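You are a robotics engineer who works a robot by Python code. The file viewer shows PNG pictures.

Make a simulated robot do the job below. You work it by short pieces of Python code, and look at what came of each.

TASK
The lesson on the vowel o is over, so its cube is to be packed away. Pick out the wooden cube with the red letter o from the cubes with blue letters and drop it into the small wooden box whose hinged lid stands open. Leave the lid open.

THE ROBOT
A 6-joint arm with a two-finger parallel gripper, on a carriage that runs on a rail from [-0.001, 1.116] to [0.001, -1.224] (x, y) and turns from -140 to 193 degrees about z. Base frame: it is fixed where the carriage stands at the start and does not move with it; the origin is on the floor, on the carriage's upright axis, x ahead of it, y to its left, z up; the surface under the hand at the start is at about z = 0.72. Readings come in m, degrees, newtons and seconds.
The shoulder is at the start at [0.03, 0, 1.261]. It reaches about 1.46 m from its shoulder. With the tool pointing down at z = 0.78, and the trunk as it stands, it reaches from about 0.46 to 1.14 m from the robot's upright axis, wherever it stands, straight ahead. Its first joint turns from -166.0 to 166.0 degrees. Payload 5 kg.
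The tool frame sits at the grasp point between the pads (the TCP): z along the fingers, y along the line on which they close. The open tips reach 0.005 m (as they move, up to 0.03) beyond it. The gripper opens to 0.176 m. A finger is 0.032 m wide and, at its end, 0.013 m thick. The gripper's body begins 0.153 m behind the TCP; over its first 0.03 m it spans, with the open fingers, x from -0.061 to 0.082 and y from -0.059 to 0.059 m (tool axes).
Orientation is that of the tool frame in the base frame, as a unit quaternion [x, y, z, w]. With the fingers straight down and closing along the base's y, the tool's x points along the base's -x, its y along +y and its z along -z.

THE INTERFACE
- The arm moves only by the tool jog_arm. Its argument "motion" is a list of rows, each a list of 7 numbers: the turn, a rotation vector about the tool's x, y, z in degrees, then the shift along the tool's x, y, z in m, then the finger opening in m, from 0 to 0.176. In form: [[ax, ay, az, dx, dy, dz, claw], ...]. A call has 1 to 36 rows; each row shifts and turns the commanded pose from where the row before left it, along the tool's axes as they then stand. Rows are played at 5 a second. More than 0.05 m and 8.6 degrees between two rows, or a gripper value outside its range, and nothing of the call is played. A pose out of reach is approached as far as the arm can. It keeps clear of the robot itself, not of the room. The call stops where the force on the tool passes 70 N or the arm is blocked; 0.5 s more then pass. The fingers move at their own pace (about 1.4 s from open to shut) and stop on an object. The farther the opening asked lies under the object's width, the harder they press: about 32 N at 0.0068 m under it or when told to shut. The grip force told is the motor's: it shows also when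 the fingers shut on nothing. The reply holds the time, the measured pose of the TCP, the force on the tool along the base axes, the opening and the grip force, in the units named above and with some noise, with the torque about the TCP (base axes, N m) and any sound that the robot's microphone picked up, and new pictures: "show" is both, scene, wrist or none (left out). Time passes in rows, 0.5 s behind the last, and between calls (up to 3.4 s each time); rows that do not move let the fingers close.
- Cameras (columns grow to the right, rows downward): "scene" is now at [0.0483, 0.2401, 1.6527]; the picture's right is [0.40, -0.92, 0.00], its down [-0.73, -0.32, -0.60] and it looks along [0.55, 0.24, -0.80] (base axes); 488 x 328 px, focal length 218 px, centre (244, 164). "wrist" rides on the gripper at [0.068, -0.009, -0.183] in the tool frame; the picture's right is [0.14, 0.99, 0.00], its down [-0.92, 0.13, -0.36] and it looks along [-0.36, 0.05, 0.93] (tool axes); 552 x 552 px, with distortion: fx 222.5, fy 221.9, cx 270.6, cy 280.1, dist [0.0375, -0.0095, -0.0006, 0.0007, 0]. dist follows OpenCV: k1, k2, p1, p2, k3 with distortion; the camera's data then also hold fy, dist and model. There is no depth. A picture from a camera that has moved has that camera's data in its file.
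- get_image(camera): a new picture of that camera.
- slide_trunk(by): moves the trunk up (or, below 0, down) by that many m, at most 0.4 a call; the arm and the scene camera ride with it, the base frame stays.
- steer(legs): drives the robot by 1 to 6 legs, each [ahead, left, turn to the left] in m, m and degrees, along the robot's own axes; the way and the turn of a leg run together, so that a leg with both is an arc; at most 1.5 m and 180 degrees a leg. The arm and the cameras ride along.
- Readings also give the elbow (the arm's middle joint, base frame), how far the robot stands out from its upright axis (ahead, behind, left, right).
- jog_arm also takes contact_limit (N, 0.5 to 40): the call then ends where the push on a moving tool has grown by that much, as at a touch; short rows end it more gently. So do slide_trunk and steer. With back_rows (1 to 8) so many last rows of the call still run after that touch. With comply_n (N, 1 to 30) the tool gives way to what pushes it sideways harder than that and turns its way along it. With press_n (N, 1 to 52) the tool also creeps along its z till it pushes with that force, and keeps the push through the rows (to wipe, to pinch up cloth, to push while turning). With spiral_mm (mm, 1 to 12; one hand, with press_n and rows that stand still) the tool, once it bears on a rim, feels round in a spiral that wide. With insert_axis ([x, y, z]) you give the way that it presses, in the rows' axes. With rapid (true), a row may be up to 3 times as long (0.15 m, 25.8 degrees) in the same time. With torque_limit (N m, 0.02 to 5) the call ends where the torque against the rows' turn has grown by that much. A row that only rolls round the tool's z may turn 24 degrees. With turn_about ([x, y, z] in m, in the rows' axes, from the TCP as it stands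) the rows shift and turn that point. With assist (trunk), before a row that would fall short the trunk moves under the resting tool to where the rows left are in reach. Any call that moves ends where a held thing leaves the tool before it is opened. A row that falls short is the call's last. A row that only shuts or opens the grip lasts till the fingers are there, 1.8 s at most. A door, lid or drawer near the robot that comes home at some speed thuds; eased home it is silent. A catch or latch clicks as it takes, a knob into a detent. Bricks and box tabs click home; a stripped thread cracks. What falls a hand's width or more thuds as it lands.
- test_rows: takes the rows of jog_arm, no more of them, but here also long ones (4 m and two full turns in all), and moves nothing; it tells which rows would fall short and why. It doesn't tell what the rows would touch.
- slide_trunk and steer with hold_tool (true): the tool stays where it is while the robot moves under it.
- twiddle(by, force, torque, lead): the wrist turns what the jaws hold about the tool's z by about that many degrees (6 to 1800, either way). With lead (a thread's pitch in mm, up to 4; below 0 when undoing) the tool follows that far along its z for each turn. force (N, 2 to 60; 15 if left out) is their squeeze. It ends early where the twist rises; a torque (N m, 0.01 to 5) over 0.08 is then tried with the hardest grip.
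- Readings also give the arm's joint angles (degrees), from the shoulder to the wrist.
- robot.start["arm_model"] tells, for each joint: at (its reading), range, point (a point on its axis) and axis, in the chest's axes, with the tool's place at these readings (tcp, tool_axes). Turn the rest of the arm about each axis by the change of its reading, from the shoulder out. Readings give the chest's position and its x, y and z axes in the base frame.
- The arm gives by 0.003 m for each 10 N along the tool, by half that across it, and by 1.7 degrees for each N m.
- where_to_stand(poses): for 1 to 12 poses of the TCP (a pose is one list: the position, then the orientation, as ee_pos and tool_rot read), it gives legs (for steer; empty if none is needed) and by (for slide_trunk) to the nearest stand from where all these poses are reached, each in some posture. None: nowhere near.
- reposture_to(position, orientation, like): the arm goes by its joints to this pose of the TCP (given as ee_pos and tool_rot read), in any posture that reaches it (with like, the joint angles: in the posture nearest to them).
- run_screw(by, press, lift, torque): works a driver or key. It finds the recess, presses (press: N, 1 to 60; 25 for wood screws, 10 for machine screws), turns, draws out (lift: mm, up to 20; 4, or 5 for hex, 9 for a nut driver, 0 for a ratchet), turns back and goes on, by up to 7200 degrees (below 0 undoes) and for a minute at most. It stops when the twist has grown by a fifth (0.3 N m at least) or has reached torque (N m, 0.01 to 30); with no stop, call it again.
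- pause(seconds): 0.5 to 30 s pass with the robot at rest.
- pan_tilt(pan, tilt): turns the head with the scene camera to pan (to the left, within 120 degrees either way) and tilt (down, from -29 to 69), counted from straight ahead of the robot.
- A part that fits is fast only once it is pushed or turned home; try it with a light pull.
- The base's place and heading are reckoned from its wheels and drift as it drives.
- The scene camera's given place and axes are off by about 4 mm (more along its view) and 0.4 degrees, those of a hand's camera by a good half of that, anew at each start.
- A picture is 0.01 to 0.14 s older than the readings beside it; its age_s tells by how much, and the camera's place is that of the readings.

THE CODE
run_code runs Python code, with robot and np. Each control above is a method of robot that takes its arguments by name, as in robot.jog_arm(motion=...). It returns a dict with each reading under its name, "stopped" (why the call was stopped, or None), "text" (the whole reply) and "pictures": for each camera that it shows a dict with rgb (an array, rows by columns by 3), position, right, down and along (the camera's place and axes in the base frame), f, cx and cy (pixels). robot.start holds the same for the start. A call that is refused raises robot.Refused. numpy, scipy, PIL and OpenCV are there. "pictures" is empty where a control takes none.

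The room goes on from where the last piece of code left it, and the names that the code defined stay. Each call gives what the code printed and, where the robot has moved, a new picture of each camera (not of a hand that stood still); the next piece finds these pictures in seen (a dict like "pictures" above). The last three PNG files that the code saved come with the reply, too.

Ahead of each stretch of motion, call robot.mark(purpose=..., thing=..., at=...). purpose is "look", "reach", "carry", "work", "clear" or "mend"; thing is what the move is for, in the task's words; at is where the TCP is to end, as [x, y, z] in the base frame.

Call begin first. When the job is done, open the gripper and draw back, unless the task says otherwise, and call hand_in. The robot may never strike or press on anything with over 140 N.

Request:
begin()

```text
The code runs in /workdir/runs/start0.
time_s: 0.0
ee_pos: [0.6381, -0.2431, 0.9912]
tool_rot: [0.001, 1.0, 0.0, 0.001]
ft_force: [0.1, -0.6, 0.3]
wrist_torque: [-0.01, -0.01, -0.01]
opening: 0.176
grip_force: 0.0
joint angles: [21.8, 38.2, 0.0, 119.8, 0.0, 22.0, -21.8]
elbow: [0.4355, -0.161, 1.7436]
trunk travel left (down, up): [-0.228, 0.122]
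robot x, y, heading: [-0.0008, -0.0022, 0.1]
stands out: [0.705, 0.247, 1.347, 1.454]
chest position: [-0.0006, 0.0008, 1.2612]
chest axes: [[1.0, 0.0, 0.0], [0.0, 1.0, 0.0], [0.0, 0.0, 1.0]]
head pan, tilt: [23.7, 53.3]
at 0 s; pictures: scene, wrist
```

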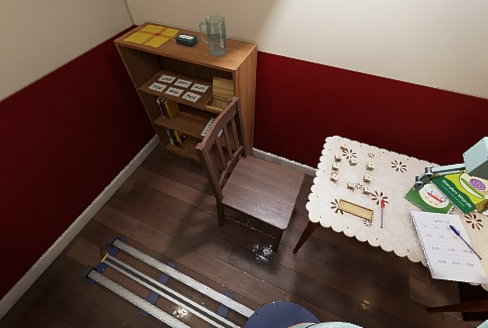

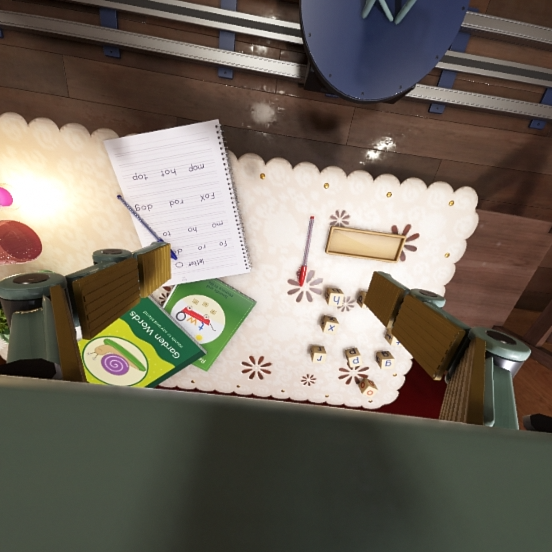

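```python
from PIL import Image
import cv2
print(robot.start.keys())
for k,v in robot.start.items():
    if k not in('pictures','text'): print(k,v)
for c,p in robot.start['pictures'].items():
    print(c,{k:v for k,v in p.items() if k!='rgb'})
def sv(rgb,name,box=None,s=3):
    im=Image.fromarray(np.asarray(rgb).astype(np.uint8))
    if box: im=im.crop(box)
    im=im.resize((int(im.width*s),int(im.height*s)),Image.BICUBIC); im.save(name)
P0=robot.start['pictures']
sv(P0['scene']['rgb'],'a.png',None,3)
sv(P0['wrist']['rgb'],'b.png',(270,190,490,420),5)
sv(P0['scene']['rgb'],'c.png',(110,0,290,180),6)
```

```text
dict_keys(['stopped', 'text', 'time_s', 'ee_pos', 'tool_rot', 'ft_force', 'wrist_torque', 'opening', 'grip_force', 'joint angles', 'elbow', 'trunk travel left (down, up)', 'robot x, y, heading', 'stands out', 'chest position', 'chest axes', 'head pan, tilt', 'pictures', 'arm_model'])
stopped None
time_s 0.0
ee_pos [0.6381, -0.2431, 0.9912]
tool_rot [0.001, 1.0, 0.0, 0.001]
ft_force [0.1, -0.6, 0.3]
wrist_torque [-0.01, -0.01, -0.01]
opening 0.176
grip_force 0.0
joint angles [21.8, 38.2, 0.0, 119.8, 0.0, 22.0, -21.8]
elbow [0.4355, -0.161, 1.7436]
trunk travel left (down, up) [-0.228, 0.122]
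robot x, y, heading [-0.0008, -0.0022, 0.1]
stands out [0.705, 0.247, 1.347, 1.454]
chest position [-0.0006, 0.0008, 1.2612]
chest axes [[1.0, 0.0, 0.0], [0.0, 1.0, 0.0], [0.0, 0.0, 1.0]]
head pan, tilt [23.7, 53.3]
arm_model {'at': [21.82, 38.16, 0.0, 119.83, -0.01, 22.02, -21.82], 'range': [[-164.0, 164.0], [-84.0, 118.0], [0.0, 0.0], [2.0, 147.0], [-164.0, 164.0], [-115.0, 115.0], [-172.0, 172.0]], 'point': [[0.03, 0.0, -0.178], [0.03, 0.0, 0.0], [0.1418, -0.0448, 0.1532], [0.4354, -0.1623, 0.483], [0.5265, -0.1988, 0.3603], [0.6378, -0.2434, 0.0637], [0.6378, -0.2434, -0.0063]], 'axis': [[0.0, 0.0, -1.0], [0.3717, 0.9283, 0.0], [0.0, 0.0, 0.0], [0.3717, 0.9283, 0.0], [0.3479, -0.1393, -0.9271], [0.3716, 0.9284, 0.0], [-0.0001, 0.0, -1.0]], 'slides': [False, False, False, False, False, False, False], 'tcp': [0.6378, -0.2434, -0.2693], 'tool_axes': [[-1.0, 0.0, 0.0001], [0.0, 1.0, 0.0], [-0.0001, 0.0, -1.0]]}
scene {'position': array([0.0483, 0.2401, 1.6527]), 'right': array([ 0.4025, -0.9154,  0.    ]), 'down': array([-0.7336, -0.3226, -0.5981]), 'along': array([ 0.5475,  0.2408, -0.8014]), 'f': 218.2, 'cx': 244.0, 'cy': 164.0, 'age_s': 0.023}
wrist {'position': array([ 0.5711, -0.2535,  1.1749]), 'right': array([-1.381e-01,  9.904e-01,  2.000e-04]), 'down': array([0.9235, 0.1288, 0.3614]), 'along': array([ 0.3579,  0.0501, -0.9324]), 'f': 222.5, 'cx': 270.6, 'cy': 280.1, 'fy': 221.9, 'dist': array([ 0.0375, -0.0095, -0.0006,  0.0007,  0.    ]), 'model': 'radial', 'age_s': 0.021}
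at 0 s; pictures: a.png, b.png, c.png
```

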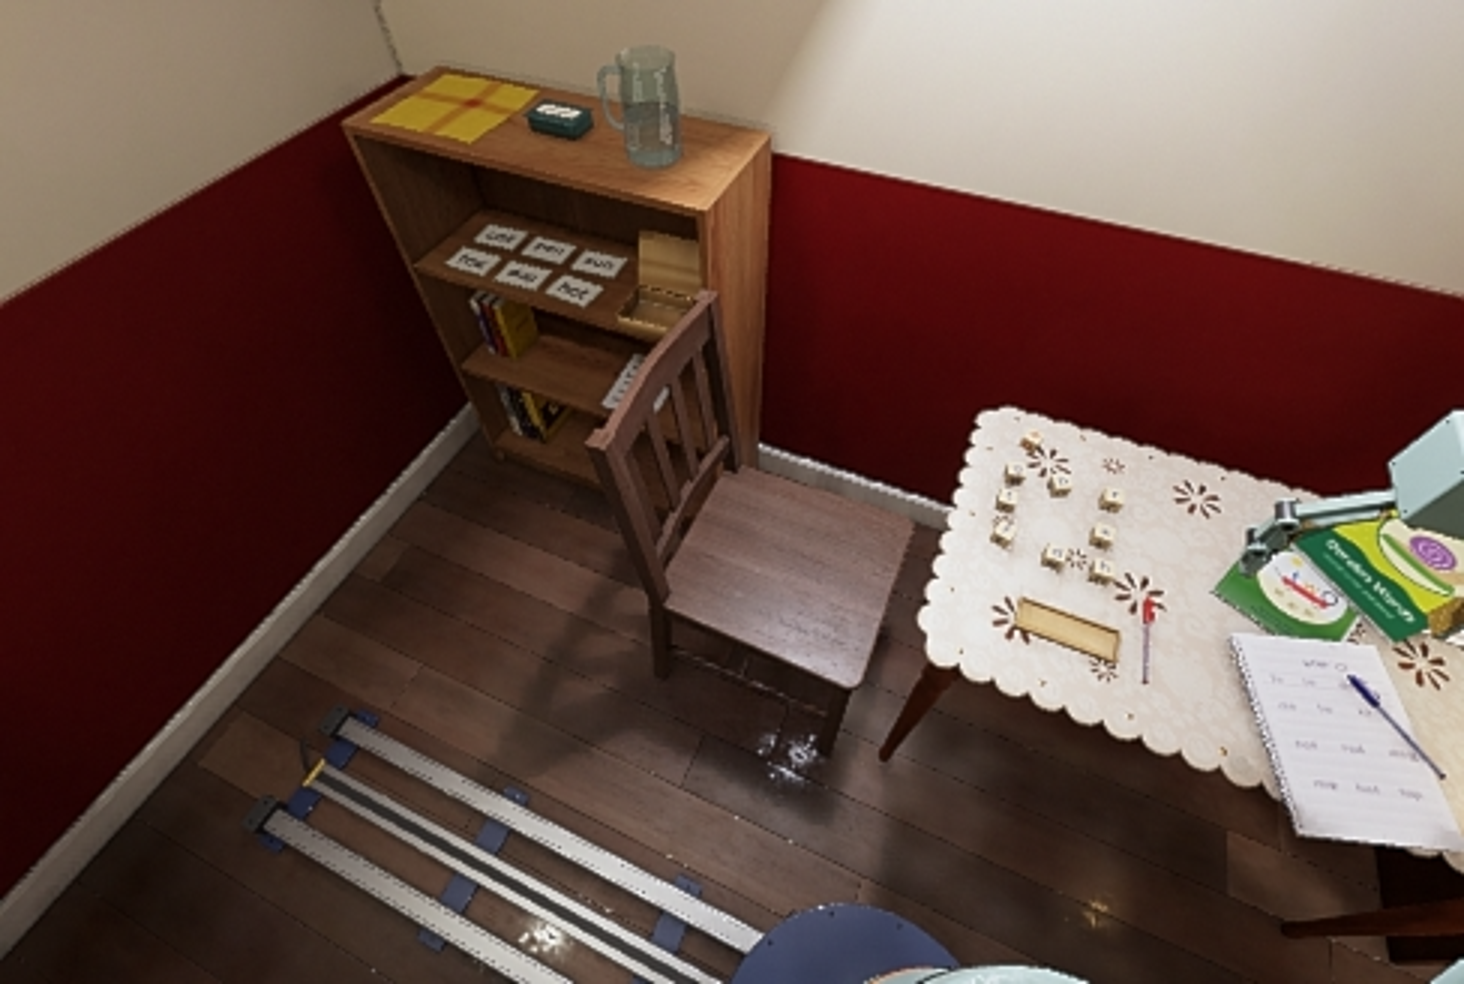

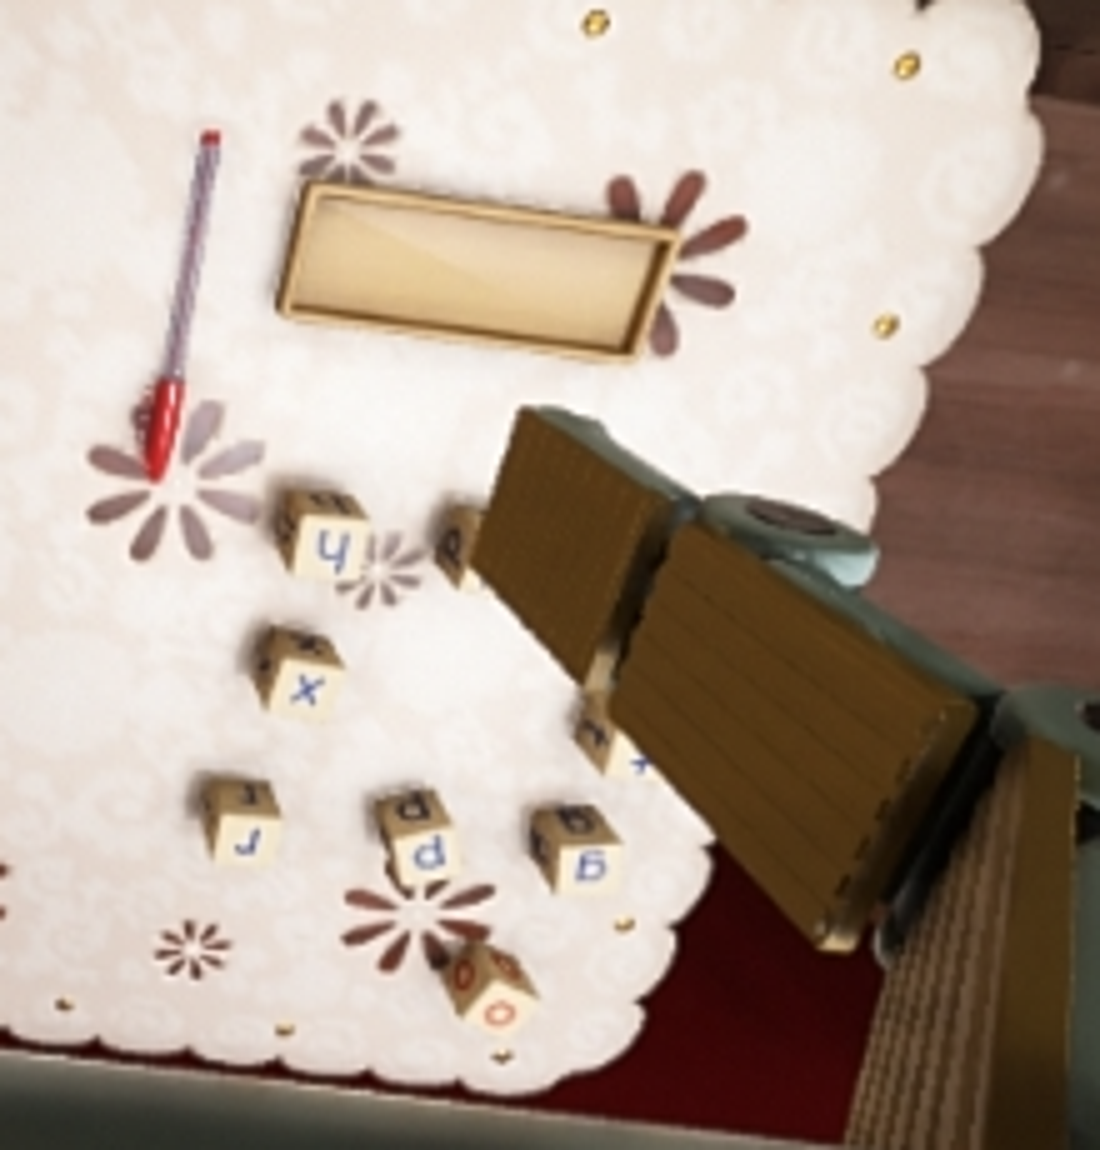

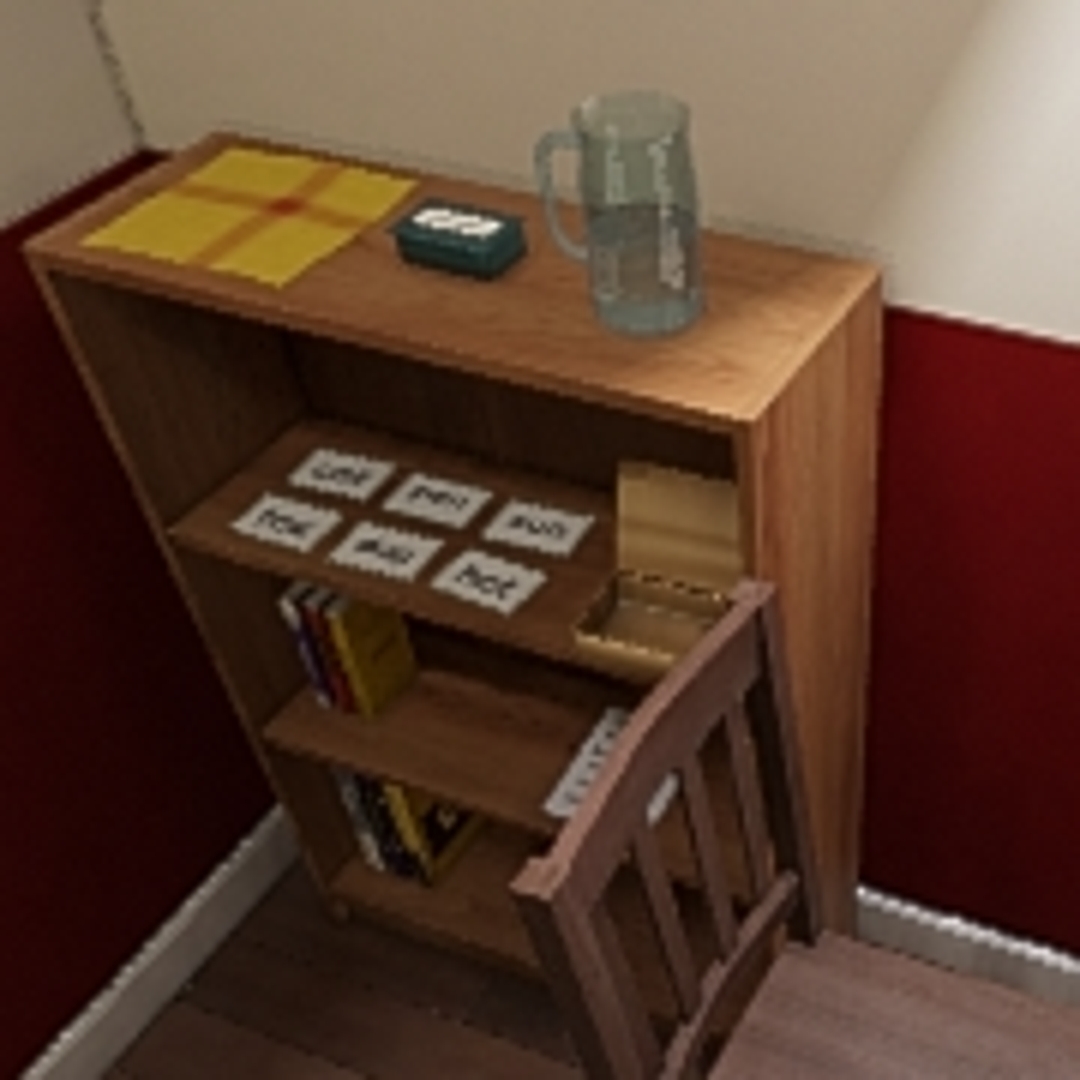

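```python
from scipy.spatial.transform import Rotation as Rot
def ray(p,u,v):
    if 'dist' in p:
        K=np.array([[p['f'],0,p['cx']],[0,p.get('fy',p['f']),p['cy']],[0,0,1.]])
        x,y=cv2.undistortPoints(np.array([[[u,v]]],float),K,np.array(p['dist'],float)).ravel()
    else: x,y=(u-p['cx'])/p['f'],(v-p['cy'])/p['f']
    d=x*np.array(p['right'])+y*np.array(p['down'])+np.array(p['along'])
    return np.array(p['position']),d/np.linalg.norm(d)
def onz(p,u,v,z):
    o,d=ray(p,u,v); return o+d*(z-o[2])/d[2]
def onp(p,u,v,ax,val):
    o,d=ray(p,u,v); return o+d*(val-o[ax])/d[ax]
def proj(p,X):
    X=np.atleast_2d(X)-np.array(p['position'])
    c=np.stack([X@np.array(p['right']),X@np.array(p['down']),X@np.array(p['along'])],1)
    K=np.array([[p['f'],0,p['cx']],[0,p.get('fy',p['f']),p['cy']],[0,0,1.]])
    uv,_=cv2.projectPoints(c,np.zeros(3),np.zeros(3),K,np.array(p.get('dist',np.zeros(5)),float))
    return uv.reshape(-1,2)
def tri(*obs):
    A=np.zeros((3,3));b=np.zeros(3);R=[]
    for p,u,v in obs:
        o,d=ray(p,u,v);M=np.eye(3)-np.outer(d,d);A+=M;b+=M@o;R.append((o,d))
    X=np.linalg.solve(A,b)
    return X,[np.linalg.norm(np.cross(X-o,d)) for o,d in R]
np.set_printoptions(precision=4,suppress=True)
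S,W=P0['scene'],P0['wrist']
def w(x,y): return (270+x/5-.4,190+y/5-.4)
def s3(x,y): return (x/3-.33,y/3-.33)
def s6(x,y): return (110+x/6-.42,y/6-.42)
for n,a,b in [('o',w(498,1012),s3(1033,436)),('r',w(247,840),s3(1113,494)),('h',w(332,550),s3(1103,567)),('x',w(307,690),s3(1103,531)),('g',w(590,865),s3(1016,468)),('traycorner',w(680,230),s3(1014,626)),('pen',w(210,137),s3(1146,682))]:
    print(n,tri((W,*a),(S,*b)))
print('shelf foot',onz(S,*s6(340,915),0.0), 'back right floor',onz(S,*s6(858,935),0))
print('chair feet',onz(S,*s3(660,680),0),onz(S,*s3(826,755),0))
for z in (1.0,1.05,1.1,1.15):
    print(z,[onz(S,*s6(*q),z) for q in [(22,245),(215,132),(882,268),(752,420)]])
sv(S['rgb'],'a.png',(290,120,420,240),8)
```

```text
o (array([1.0051, 0.0585, 0.7476]), [np.float64(0.003045931988236697), np.float64(0.003045931988236574)])
r (array([ 0.921 , -0.0879,  0.7478]), [np.float64(0.00512378715381556), np.float64(0.005123787153815578)])
h (array([ 0.7626, -0.0858,  0.7502]), [np.float64(0.003694444733051307), np.float64(0.003694444733051292)])
x (array([ 0.8338, -0.0794,  0.7492]), [np.float64(0.004625705496739386), np.float64(0.004625705496739537)])
g (array([0.9101, 0.0746, 0.7499]), [np.float64(0.005353465335768131), np.float64(0.0053534653357678414)])
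traycorner (array([0.615 , 0.0214, 0.7315]), [np.float64(0.0034039727955131834), np.float64(0.0034039727955132563)])
pen (array([ 0.6037, -0.168 ,  0.7314]), [np.float64(0.0026780729782840606), np.float64(0.002678072978284253)])
shelf foot [1.0032 1.497  0.    ] back right floor [1.3065 0.7022 0.    ]
chair feet [0.5464 0.6663 0.    ] [0.5422 0.2109 0.    ]
1.0 [array([1.0666, 1.6115, 1.    ]), array([1.3893, 1.6137, 1.    ]), array([1.391 , 0.7437, 1.    ]), array([1.0686, 0.7435, 1.    ])]
1.05 [array([0.9886, 1.5064, 1.05  ]), array([1.2866, 1.5084, 1.05  ]), array([1.2881, 0.7051, 1.05  ]), array([0.9905, 0.705 , 1.05  ])]
1.1 [array([0.9106, 1.4014, 1.1   ]), array([1.1839, 1.4032, 1.1   ]), array([1.1853, 0.6666, 1.1   ]), array([0.9123, 0.6664, 1.1   ])]
1.15 [array([0.8326, 1.2963, 1.15  ]), array([1.0811, 1.298 , 1.15  ]), array([1.0824, 0.628 , 1.15  ]), array([0.8341, 0.6278, 1.15  ])]
at 0 s; pictures: a.png
```

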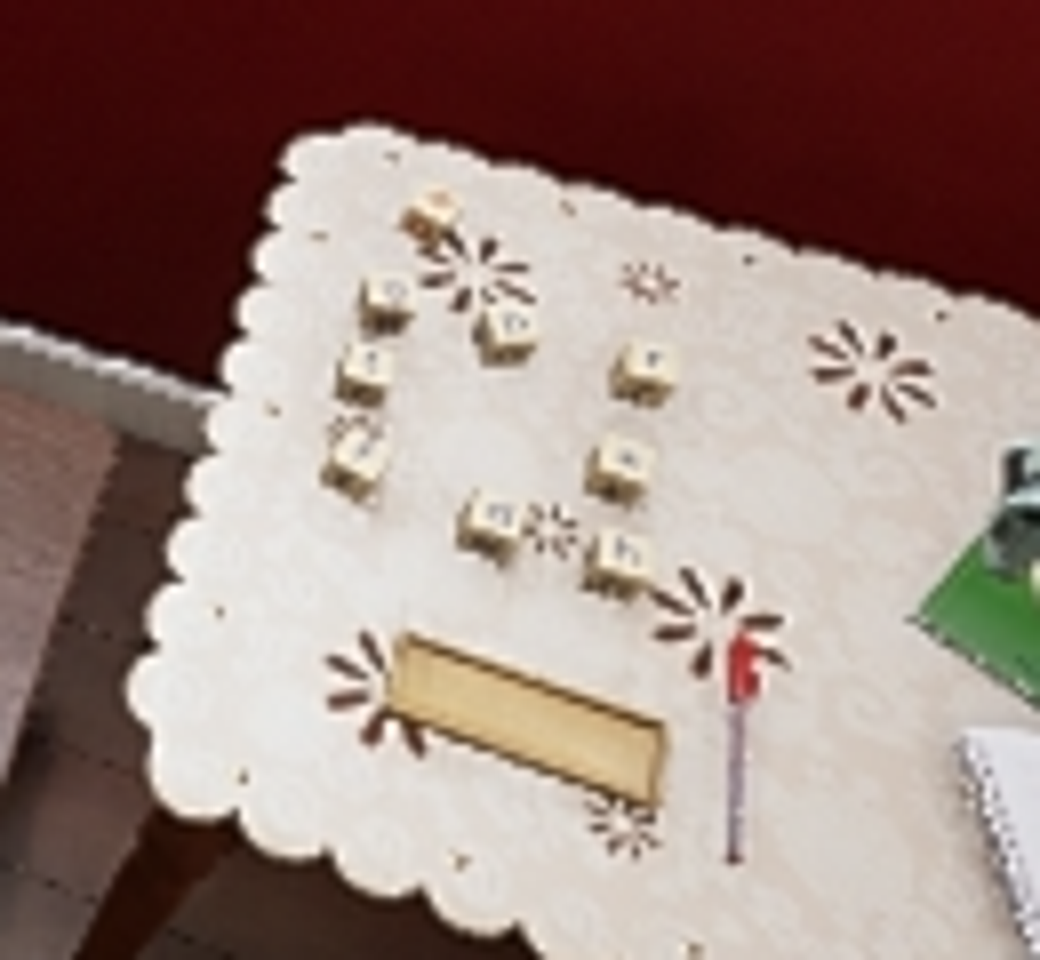

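```python
print('board front left',onp(S,*s6(168,535),0,0.99),onp(S,*s6(168,535),1,1.488))
print('board back left',onp(S,*s6(310,418),1,1.488))
print('board front',onp(S,*s6(560,655),0,0.99))
print('top underside',onp(S,*s6(50,272),0,0.99),onp(S,*s6(735,437),0,0.99))
print('board2',onp(S,*s6(262,737),0,0.99))
for z in (0.76,0.78,0.8,0.82):
    print(z,[onz(S,*s6(*q),z) for q in [(577,630),(618,570),(735,597),(680,655)]])
for x in (1.1,1.15,1.2):
    print('lid',x,onp(S,*s6(620,462),0,x),onp(S,*s6(738,482),0,x))
for z in (0.85,0.9,0.95):
    print('chair',z,[onz(S,*s6(*q),z) for q in [(512,885),(552,897),(742,582),(775,590),(630,715)]])
print('seat',[onz(S,*s3(*q),0.45) for q in [(665,600),(855,688),(915,522),(735,470)]])
sv(S['rgb'],'a.png',(190,60,250,125),16)
```

```text
board front left [0.99   1.4847 0.7251] [0.9925 1.488  0.7227]
board back left [1.2711 1.488  0.7243]
board front [0.99   0.9489 0.7218]
top underside [0.99   1.4853 1.0274] [0.99   0.7217 1.0308]
board2 [0.99   1.4772 0.4076]
0.76 [array([0.9944, 0.9239, 0.76  ]), array([1.1043, 0.9343, 0.76  ]), array([1.1133, 0.7939, 0.76  ]), array([1.002 , 0.8045, 0.76  ])]
0.78 [array([0.9732, 0.9086, 0.78  ]), array([1.0807, 0.9188, 0.78  ]), array([1.0894, 0.7815, 0.78  ]), array([0.9806, 0.7919, 0.78  ])]
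0.8 [array([0.952 , 0.8933, 0.8   ]), array([1.057 , 0.9032, 0.8   ]), array([1.0656, 0.7691, 0.8   ]), array([0.9593, 0.7793, 0.8   ])]
0.82 [array([0.9308, 0.878 , 0.82  ]), array([1.0334, 0.8877, 0.82  ]), array([1.0417, 0.7567, 0.82  ]), array([0.9379, 0.7666, 0.82  ])]
lid 1.1 [1.1    0.9114 0.8992] [1.1    0.7769 0.9106]
lid 1.15 [1.15   0.9433 0.8633] [1.15   0.8025 0.8754]
lid 1.2 [1.2    0.9752 0.8275] [1.2    0.828  0.8401]
chair 0.85 [array([0.5946, 0.7416, 0.85  ]), array([0.5965, 0.7054, 0.85  ]), array([1.0303, 0.7421, 0.85  ]), array([1.0318, 0.7067, 0.85  ]), array([0.8131, 0.751 , 0.85  ])]
chair 0.9 [array([0.5606, 0.7104, 0.9   ]), array([0.5624, 0.6764, 0.9   ]), array([0.9691, 0.7108, 0.9   ]), array([0.9706, 0.6776, 0.9   ]), array([0.7655, 0.7192, 0.9   ])]
chair 0.95 [array([0.5265, 0.6792, 0.95  ]), array([0.5282, 0.6474, 0.95  ]), array([0.908 , 0.6795, 0.95  ]), array([0.9093, 0.6486, 0.95  ]), array([0.7178, 0.6874, 0.95  ])]
seat [array([0.5643, 0.6188, 0.45  ]), array([0.5443, 0.2083, 0.45  ]), array([0.959 , 0.1994, 0.45  ]), array([0.9337, 0.6243, 0.45  ])]
at 0 s; pictures: a.png
```

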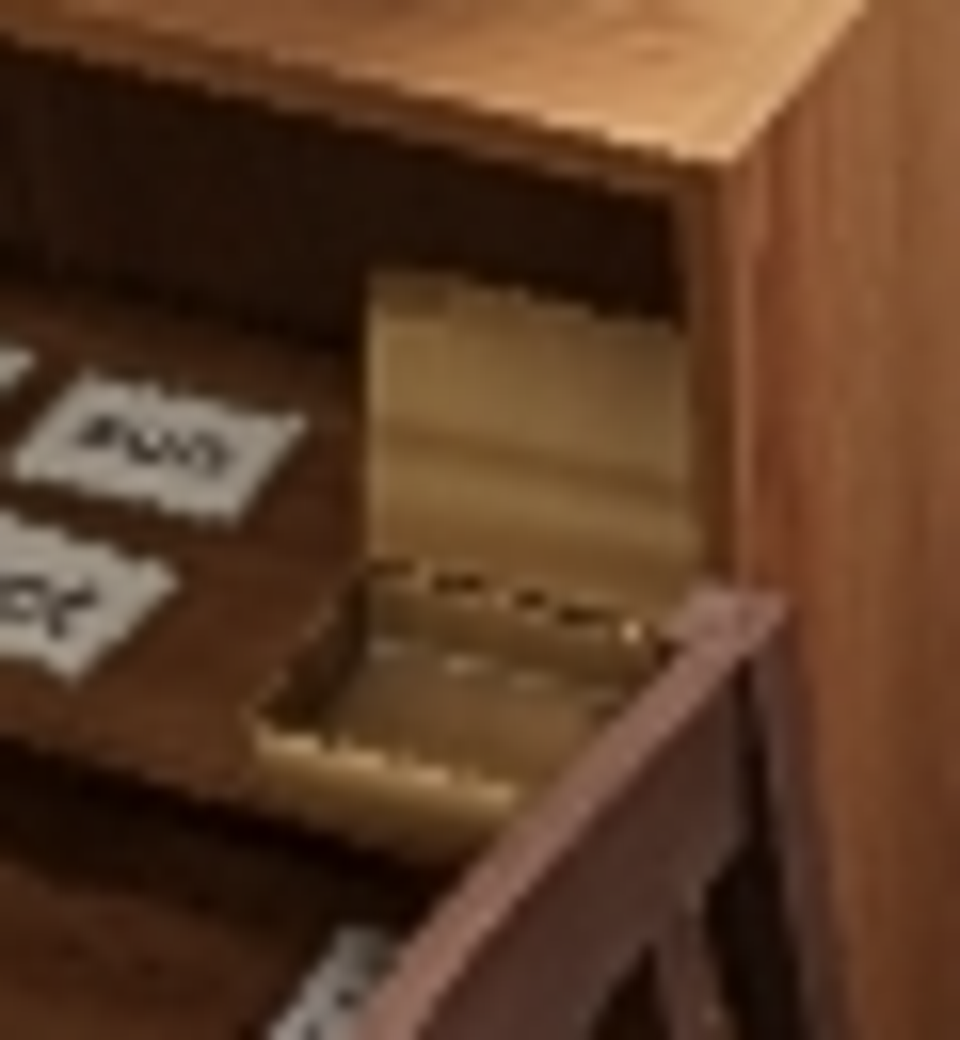

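```python
def avg(cam,n=5):
    ps=[robot.get_image(camera=cam)['pictures'][cam] for _ in range(n)]
    p=dict(ps[-1]); p['rgb']=np.mean([np.asarray(q['rgb'],float) for q in ps],0); return p
W1=avg('wrist',4)
sv(W1['rgb'],'a.png',(350,370,390,410),24)
top=cv2.warpPerspective  # placeholder
def ortho(p,z,xr,yr,res=0.0005):
    xs=np.arange(xr[1],xr[0],-res); ys=np.arange(yr[1],yr[0],-res)
    X,Y=np.meshgrid(xs,ys,indexing='ij')
    uv=proj(p,np.stack([X.ravel(),Y.ravel(),np.full(X.size,z)],1)).astype(np.float32)
    return cv2.remap(np.asarray(p['rgb']).astype(np.uint8),uv[:,0].reshape(X.shape),uv[:,1].reshape(X.shape),cv2.INTER_CUBIC)
Image.fromarray(ortho(W1,0.748,(0.70,1.10),(-0.15,0.20),0.0004)).save('b.png')
```

```text
at 0 s; pictures: a.png, b.png
```

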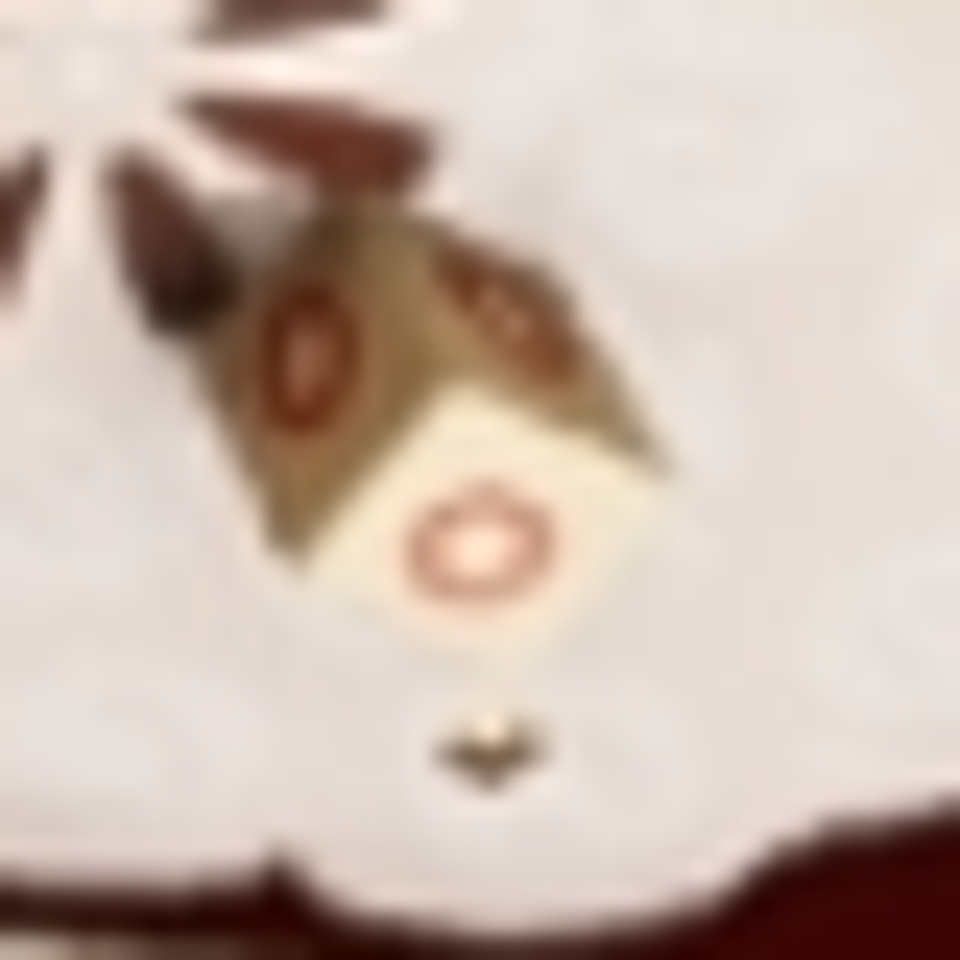

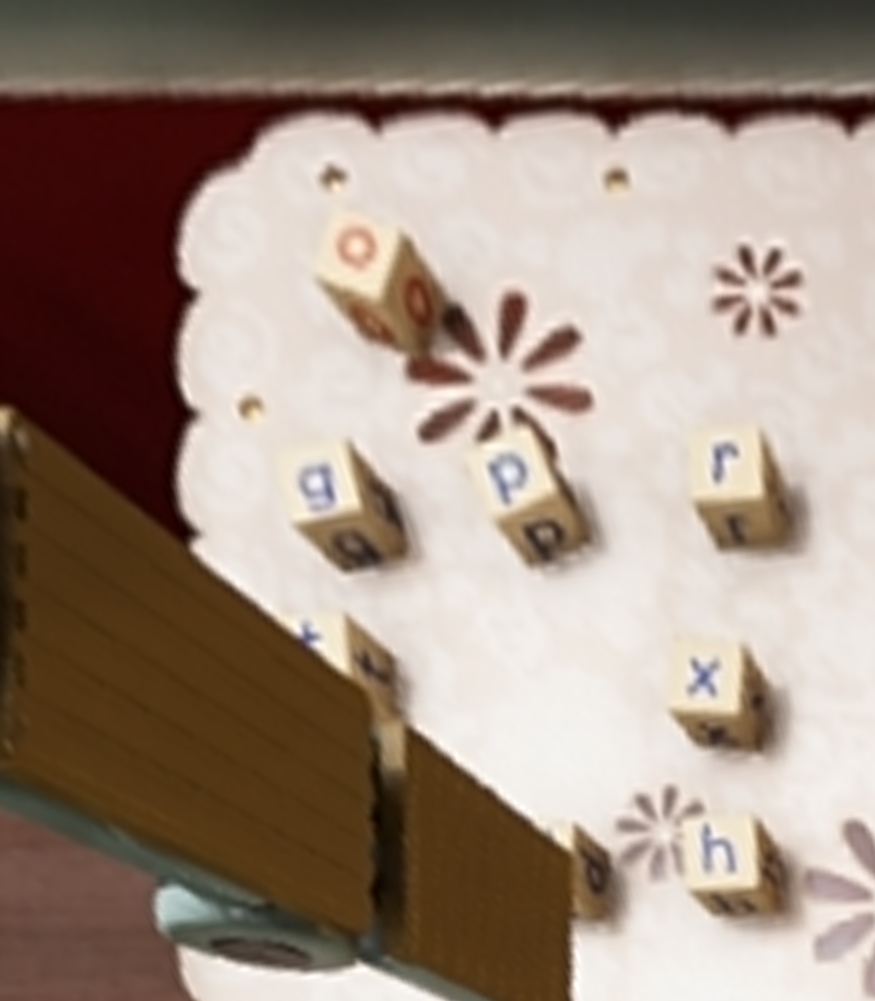

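```python
def z24(x,y): return (350+x/24-.48,370+y/24-.48)
C=[onz(W1,*z24(*q),0.748) for q in [(300,580),(463,385),(675,478)]]
print(C)
for a,b in ((C[1],C[0]),(C[1],C[2])):
    d=b-a; print(np.linalg.norm(d),np.degrees(np.arctan2(d[1],d[0])))
print('centre',(C[0]+C[2])/2)
def Rtool(yaw,pitch=0):
    return Rot.from_euler('z',yaw,degrees=True)*Rot.from_euler('y',-pitch,degrees=True)*Rot.from_quat([0,1,0,0])
print(Rtool(0,50).as_matrix())
def rows_for(poses,p,R):
    rows=[]
    for (q,Q,g) in poses:
        rows.append([*np.degrees((R.inv()*Q).as_rotvec()),*R.inv().apply(np.array(q)-p),g]); p=np.array(q);R=Q
    return [[float(x) for x in r] for r in rows]
cur=robot.start
def pose(r): return np.array(r['ee_pos']),Rot.from_quat(r['tool_rot'])
for yaw in (-35,55):
    rr=rows_for([((1.0,0.058,0.85),Rtool(yaw),0.07),((1.0,0.058,0.755),Rtool(yaw),0.07)],*pose(cur))
    print(yaw,robot.test_rows(motion=rr)['text'])
print(robot.where_to_stand(poses=[[1.05,0.86,0.77,*Rtool(0,48).as_quat()],[0.85,0.86,1.0,*Rtool(0,48).as_quat()]])['text'])
```

```text
[array([1.0086, 0.0404, 0.748 ]), array([0.9802, 0.0495, 0.748 ]), array([0.989 , 0.0746, 0.748 ])]
0.029844087694599702 -17.80807386769506
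0.026574463834152347 70.5459195699594
centre [0.9988 0.0575 0.748 ]
[[-0.6428  0.      0.766 ]
 [ 0.      1.      0.    ]
 [-0.766   0.     -0.6428]]
-35 every row is in reach
55 every row is in reach
legs: [[-0.0004, 0.45, 0.0]]
by: -0.1
at 0 s; pictures: scene, wrist
```

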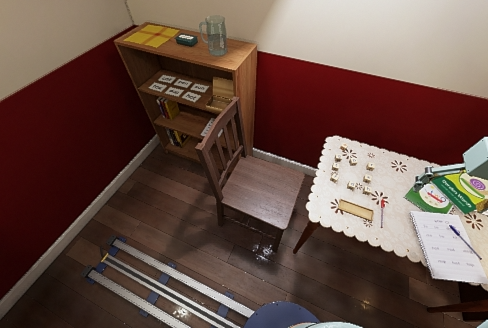

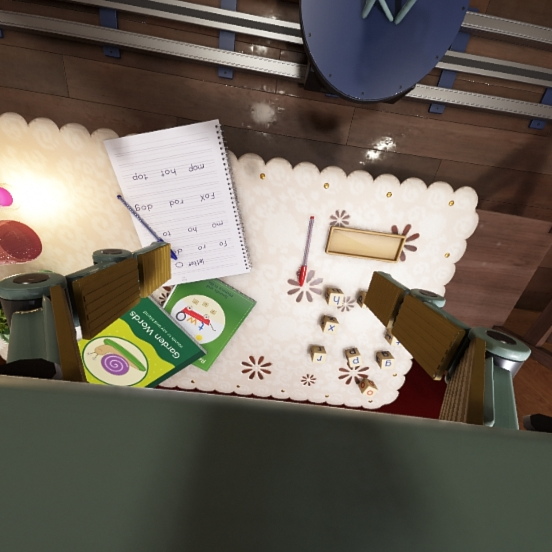

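```python
from scipy.spatial.transform import Slerp
def bez(pts,t):
    pts=[np.array(p,float) for p in pts]
    while len(pts)>1: pts=[(1-t)*a+t*b for a,b in zip(pts[:-1],pts[1:])]
    return pts[0]
def path(pts,R0,R1,g0,g1,n,rspan=(0,1),gspan=(0,1)):
    ts=np.linspace(0,1,400); P=np.array([bez(pts,t) for t in ts])
    L=np.r_[0,np.cumsum(np.linalg.norm(np.diff(P,axis=0),axis=1))]
    sl=Slerp([0,1],Rot.concatenate([R0,R1])); out=[]
    for i in range(1,n+1):
        u=i/n; s=0.4*u+0.6*(3*u*u-2*u**3)
        q=np.array([np.interp(s*L[-1],L,P[:,k]) for k in range(3)])
        fr=np.clip((s-rspan[0])/(rspan[1]-rspan[0]),0,1); fg=np.clip((s-gspan[0])/(gspan[1]-gspan[0]),0,1)
        out.append((q,sl(fr),g0+(g1-g0)*fg))
    return out
def chk(rr):
    a=np.array(rr); print(len(rr),'rows; max step',np.linalg.norm(a[:,3:6],axis=1).max(),'max turn',np.linalg.norm(a[:,:3],axis=1).max())
p,R=pose(cur)
goal=np.array([0.999,0.0575,0.835]); Rg=Rtool(-19)
rr=rows_for(path([p,(0.97,0.035,0.97),goal],R,Rg,0.176,0.066,16,gspan=(0,0.8)),p,R); chk(rr)
print(robot.test_rows(motion=rr)['text'])
robot.mark(purpose='reach',thing='wooden cube with the red letter o',at=goal.tolist())
cur=robot.jog_arm(motion=rr,show='both'); print(cur['text'])
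cmd=(goal,Rg)
```

```text
16 rows; max step 0.04193818704236908 max turn 1.5289344939785006
every row is in reach
time_s: 3.7
ee_pos: [0.9993, 0.0586, 0.836]
tool_rot: [0.164, 0.986, 0.0, -0.004]
ft_force: [-0.5, -0.5, 0.0]
wrist_torque: [0.01, -0.06, 0.0]
opening: 0.0662
grip_force: 0.1
joint angles: [-3.3, 66.8, 0.0, 69.3, 0.2, 44.4, 22.0]
elbow: [0.6465, 0.0365, 1.4775]
joints allow a turn about the tool's z of: [150.0, -190.0]
trunk travel left (down, up): [-0.228, 0.122]
robot x, y, heading: [-0.0008, -0.0022, 0.1]
stands out: [1.063, 0.247, 1.347, 1.454]
chest position: [-0.0009, 0.0007, 1.2612]
chest axes: [[1.0, 0.0, 0.0003], [0.0, 1.0, 0.0], [-0.0003, 0.0, 1.0]]
head pan, tilt: [23.7, 53.3]
at 4 s; pictures: scene, wrist
```

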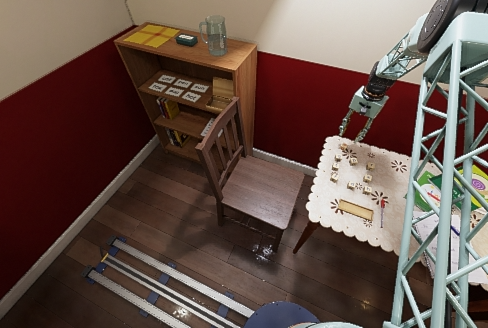

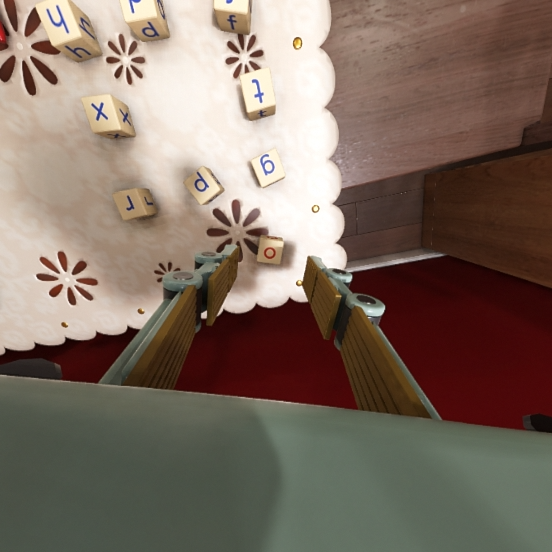

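```python
W2=avg('wrist',4); S2=avg('scene',4)
sv(W2['rgb'],'a.png',(210,215,340,325),8)
sv(S2['rgb'],'b.png',(320,90,400,170),12)
print({k:v for k,v in W2.items() if k!='rgb'})
```

```text
{'position': array([0.9323, 0.0698, 1.0196]), 'right': array([ 0.1903,  0.9817, -0.0001]), 'down': array([ 0.9182, -0.1779,  0.3538]), 'along': array([ 0.3473, -0.0674, -0.9353]), 'f': 222.5, 'cx': 270.6, 'cy': 280.1, 'fy': 221.9, 'dist': array([ 0.0375, -0.0095, -0.0006,  0.0007,  0.    ]), 'model': 'radial', 'age_s': 0.049}
at 4 s; pictures: a.png, b.png
```

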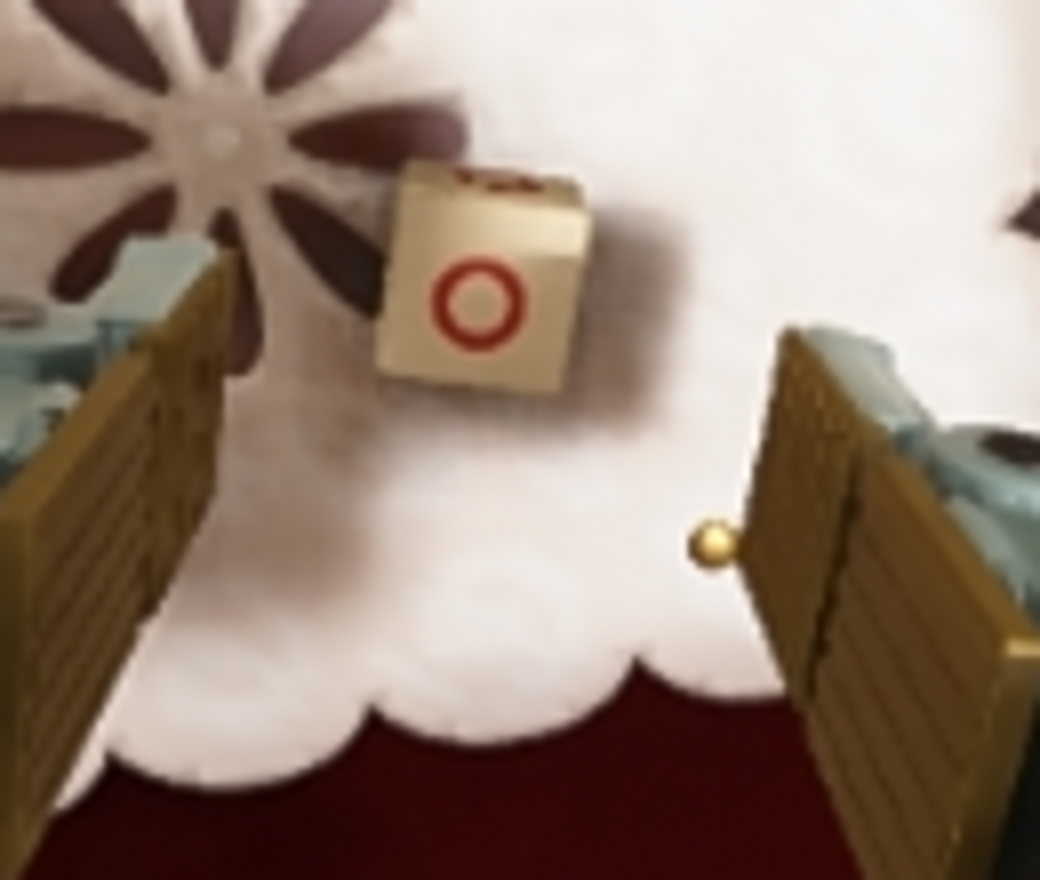

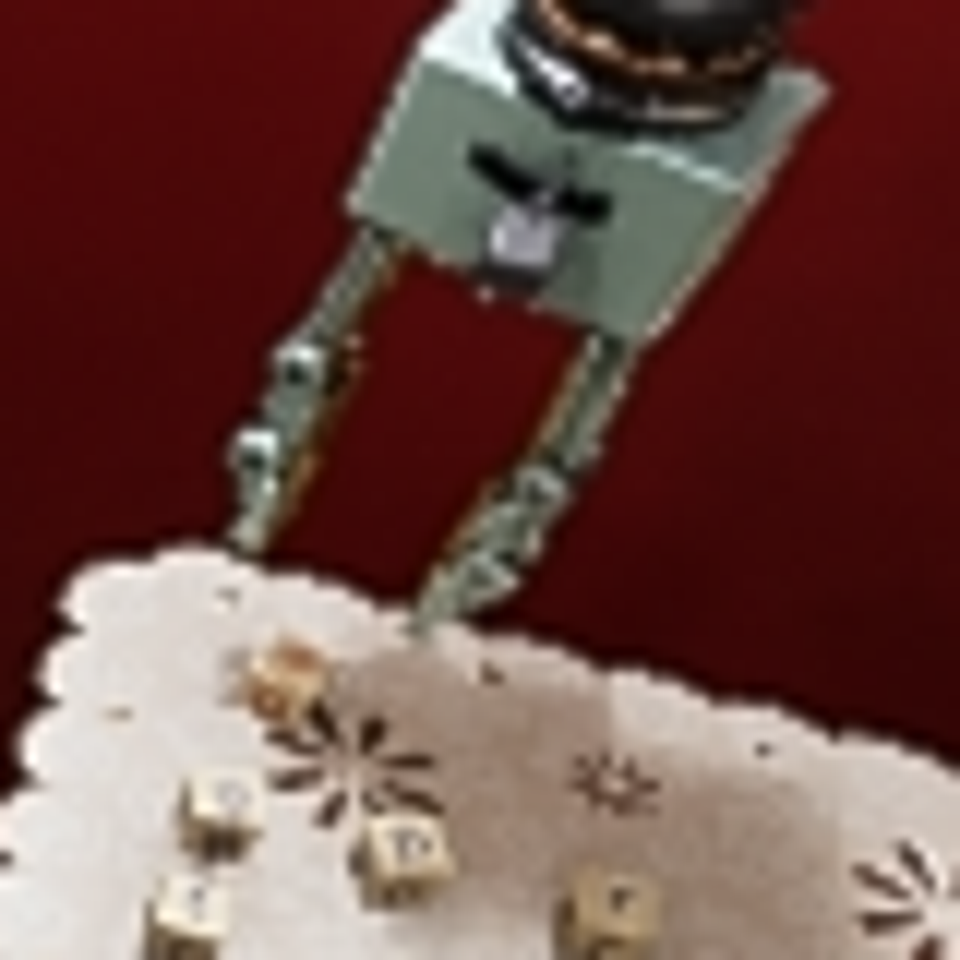

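```python
def z8(x,y): return (210+x/8-.44,215+y/8-.44)
print('o',tri((W1,*z24(480,545)),(W2,*z8(479,303))))
print('tack',tri((W1,*z24(490,745)),(W2,*z8(715,545))))
print('flower',tri((W1,*z24(88,72)),(W2,*z8(221,139))))
for z in (0.748,0.752):
    C=np.array([onz(W2,*z8(*q),z) for q in [(401,187),(590,211),(561,397),(377,372)]])
    print(z,C.mean(0),[(round(np.linalg.norm(C[(i+1)%4]-C[i]),4),round(np.degrees(np.arctan2(*(C[(i+1)%4]-C[i])[1::-1])),1)) for i in range(4)])
p,R=pose(cur)
def totool(pic,u,v,y):
    o,d=ray(pic,u,v); o=R.inv().apply(o-p); d=R.inv().apply(d); return o+d*(y-o[1])/d[1]
print('tips',[totool(W2,*z8(*q),y) for q,y in [((238,250),-.0331),((217,490),-.0331),((782,330),.0331),((740,560),.0331)]])
def totoolx(pic,u,v,x):
    o,d=ray(pic,u,v); o=R.inv().apply(o-p); d=R.inv().apply(d); return o+d*(x-o[0])/d[0]
print('tips x',[totoolx(W2,*z8(*q),x) for q,x in [((238,250),.016),((217,490),-.016),((782,330),.016),((740,560),-.016)]])
```

```text
o (array([0.9965, 0.0553, 0.7516]), [np.float64(0.000979680408673547), np.float64(0.0009796804086733388)])
tack (array([1.0555, 0.0869, 0.7214]), [np.float64(0.0010151642208162226), np.float64(0.001015164220816111)])
flower (array([0.9684, 0.0172, 0.7215]), [np.float64(0.0010166397376109193), np.float64(0.0010166397376107957)])
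0.748 [0.9953 0.0566 0.748 ] [(np.float64(0.029), np.float64(71.8)), (np.float64(0.0299), np.float64(-18.6)), (np.float64(0.0294), np.float64(-109.0)), (np.float64(0.0295), np.float64(160.6))]
0.752 [0.9943 0.0568 0.752 ] [(np.float64(0.0286), np.float64(71.8)), (np.float64(0.0294), np.float64(-18.6)), (np.float64(0.029), np.float64(-109.0)), (np.float64(0.029), np.float64(160.6))]
tips [array([ 0.0216, -0.0331,  0.0142]), array([-0.0075, -0.0331,  0.0146]), array([0.0162, 0.0331, 0.034 ]), array([-0.014 ,  0.0331,  0.0307])]
tips x [array([ 0.016 , -0.0357,  0.0379]), array([-0.016 , -0.0355,  0.0368]), array([0.016 , 0.0332, 0.0346]), array([-0.016 ,  0.0342,  0.0359])]
at 4 s; pictures: none, as the robot has not moved
```

```python
p,R=pose(cur)
goal=np.array([0.9958,0.0565,0.759]); Rg=R
poses=path([p,(goal[0],goal[1],0.80),goal],R,Rg,0.066,0.056,7)
poses+= [(goal,Rg,0.056),(goal,Rg,0.018),(goal,Rg,0.018)]
rr=rows_for(poses,p,R); chk(rr)
robot.mark(purpose='reach',thing='wooden cube with the red letter o',at=goal.tolist())
cur=robot.jog_arm(motion=rr,show='both'); print(cur['text'])
sv(cur['pictures']['wrist']['rgb'],'a.png',(190,200,360,370),6)
```

```text
10 rows; max step 0.014259921626482252 max turn 0.0
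time_s: 6.4
ee_pos: [0.995, 0.0554, 0.759]
tool_rot: [0.164, 0.986, 0.0, -0.002]
ft_force: [0.0, 0.7, -0.2]
mean force: [0.0, 0.26, -0.09]
wrist_torque: [0.0, -0.01, -0.01]
opening: 0.0301
grip_force: 31.6
joint angles: [-3.3, 71.6, 0.0, 68.4, 0.0, 40.3, 22.1]
elbow: [0.658, 0.0366, 1.4251]
joints allow a turn about the tool's z of: [150.0, -190.0]
trunk travel left (down, up): [-0.228, 0.122]
robot x, y, heading: [-0.0008, -0.0022, 0.1]
stands out: [1.058, 0.247, 1.347, 1.454]
chest position: [-0.0006, 0.0008, 1.2612]
chest axes: [[1.0, 0.0, 0.0], [0.0, 1.0, 0.0], [0.0, 0.0, 1.0]]
head pan, tilt: [23.7, 53.3]
at 6 s; pictures: scene, wrist, a.png
```

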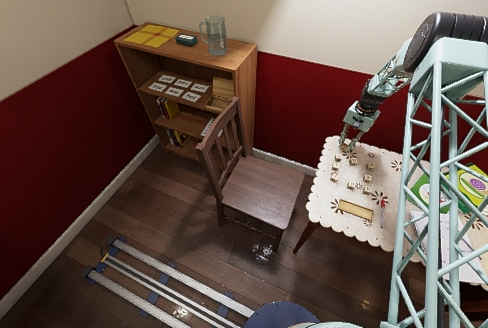

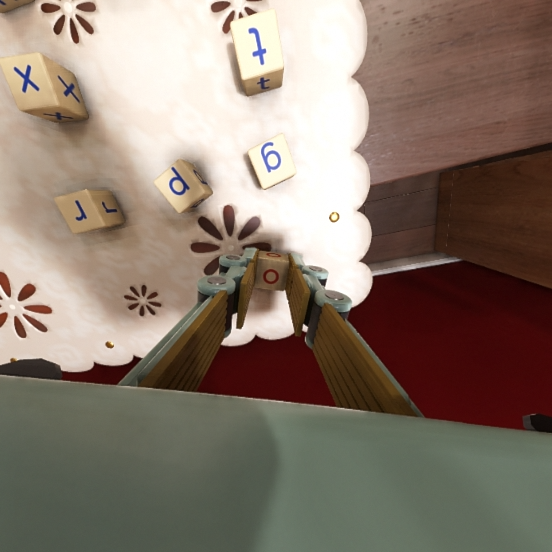

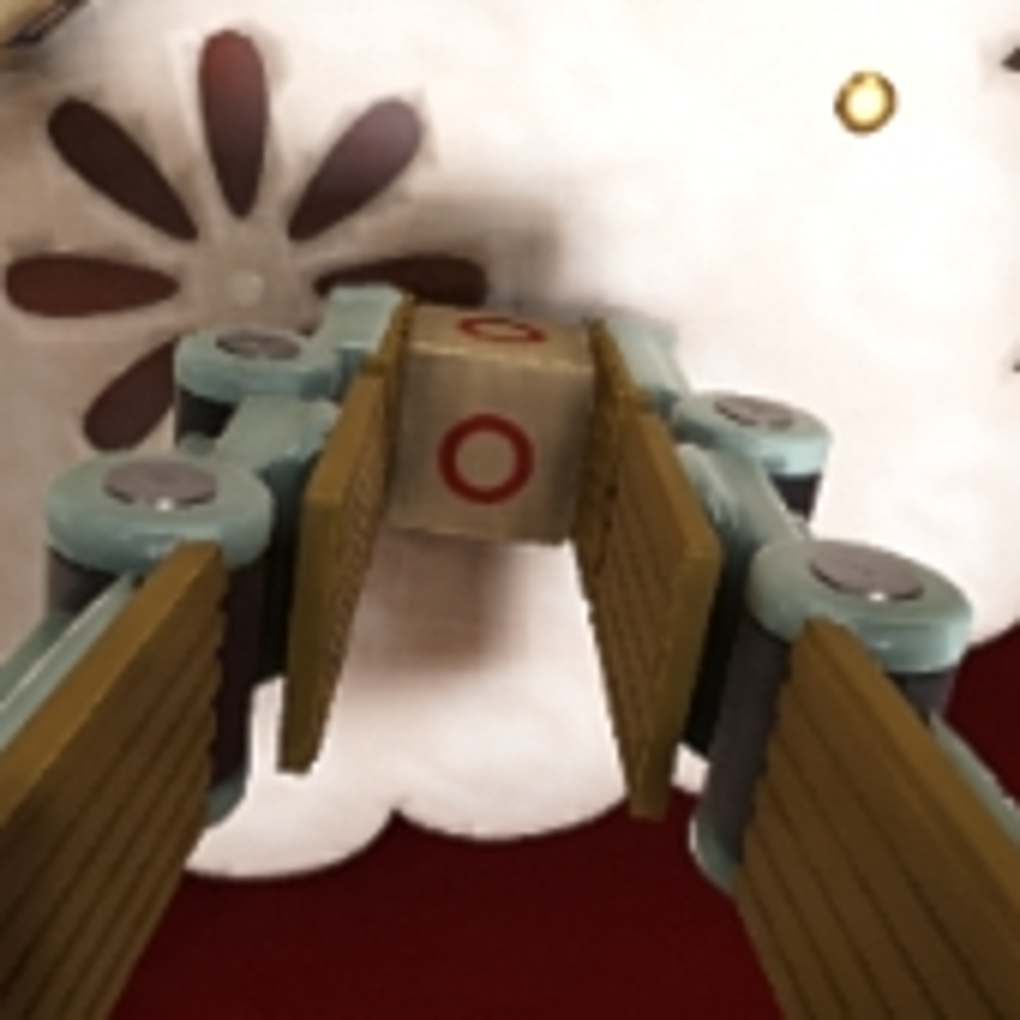

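```python
p,R=pose(cur)
goal=np.array([0.86,0.056,1.035]); Rg=Rtool(0,48)
poses=path([p,(p[0],p[1],0.93),goal],R,Rg,0.018,0.018,14,rspan=(0.12,1))
rr=rows_for(poses,p,R); chk(rr)
print(robot.test_rows(motion=rows_for(poses+[((0.95,0.056,0.87),Rg,0.018),((1.04,0.056,0.775),Rg,0.018)],p,R))['text'])
robot.mark(purpose='carry',thing='wooden cube with the red letter o',at=goal.tolist())
cur=robot.jog_arm(motion=rr,show='both'); print(cur['text'])
```

```text
14 rows; max step 0.029479616785152665 max turn 5.41831554702997
would fall short: row 12, 13, 14, 15, 16 (row 12: joint 4, 6 at its end (1 is at the shoulder); short by 0.011 m and 3.0 degrees; another posture of the arm reaches the last pose; with assist the robot looks for a place from which the rows are in reach)
time_s: 9.1
ee_pos: [0.9479, 0.0558, 0.9323]
tool_rot: [0.082, 0.974, -0.002, 0.213]
ft_force: [0.8, 0.2, 0.6]
wrist_torque: [0.04, -0.03, -0.02]
opening: 0.0301
grip_force: 32.0
joint angles: [-5.0, 50.8, 0.0, 102.7, -61.9, 4.8, 75.5]
elbow: [0.5588, 0.0458, 1.6373]
out of reach, approached as far as the arm can: row 8 (row 8: the arm can't take that pose from this posture; short by 0.005 m and 1.0 degrees)
joints allow a turn about the tool's z of: [100.0, -270.0]
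trunk travel left (down, up): [-0.228, 0.122]
robot x, y, heading: [-0.0008, -0.0022, 0.1]
stands out: [0.978, 0.247, 1.347, 1.454]
chest position: [-0.0004, 0.0008, 1.2612]
chest axes: [[1.0, 0.0, -0.0002], [0.0, 1.0, 0.0], [0.0002, 0.0, 1.0]]
head pan, tilt: [23.7, 53.3]
at 9 s; pictures: scene, wrist
```

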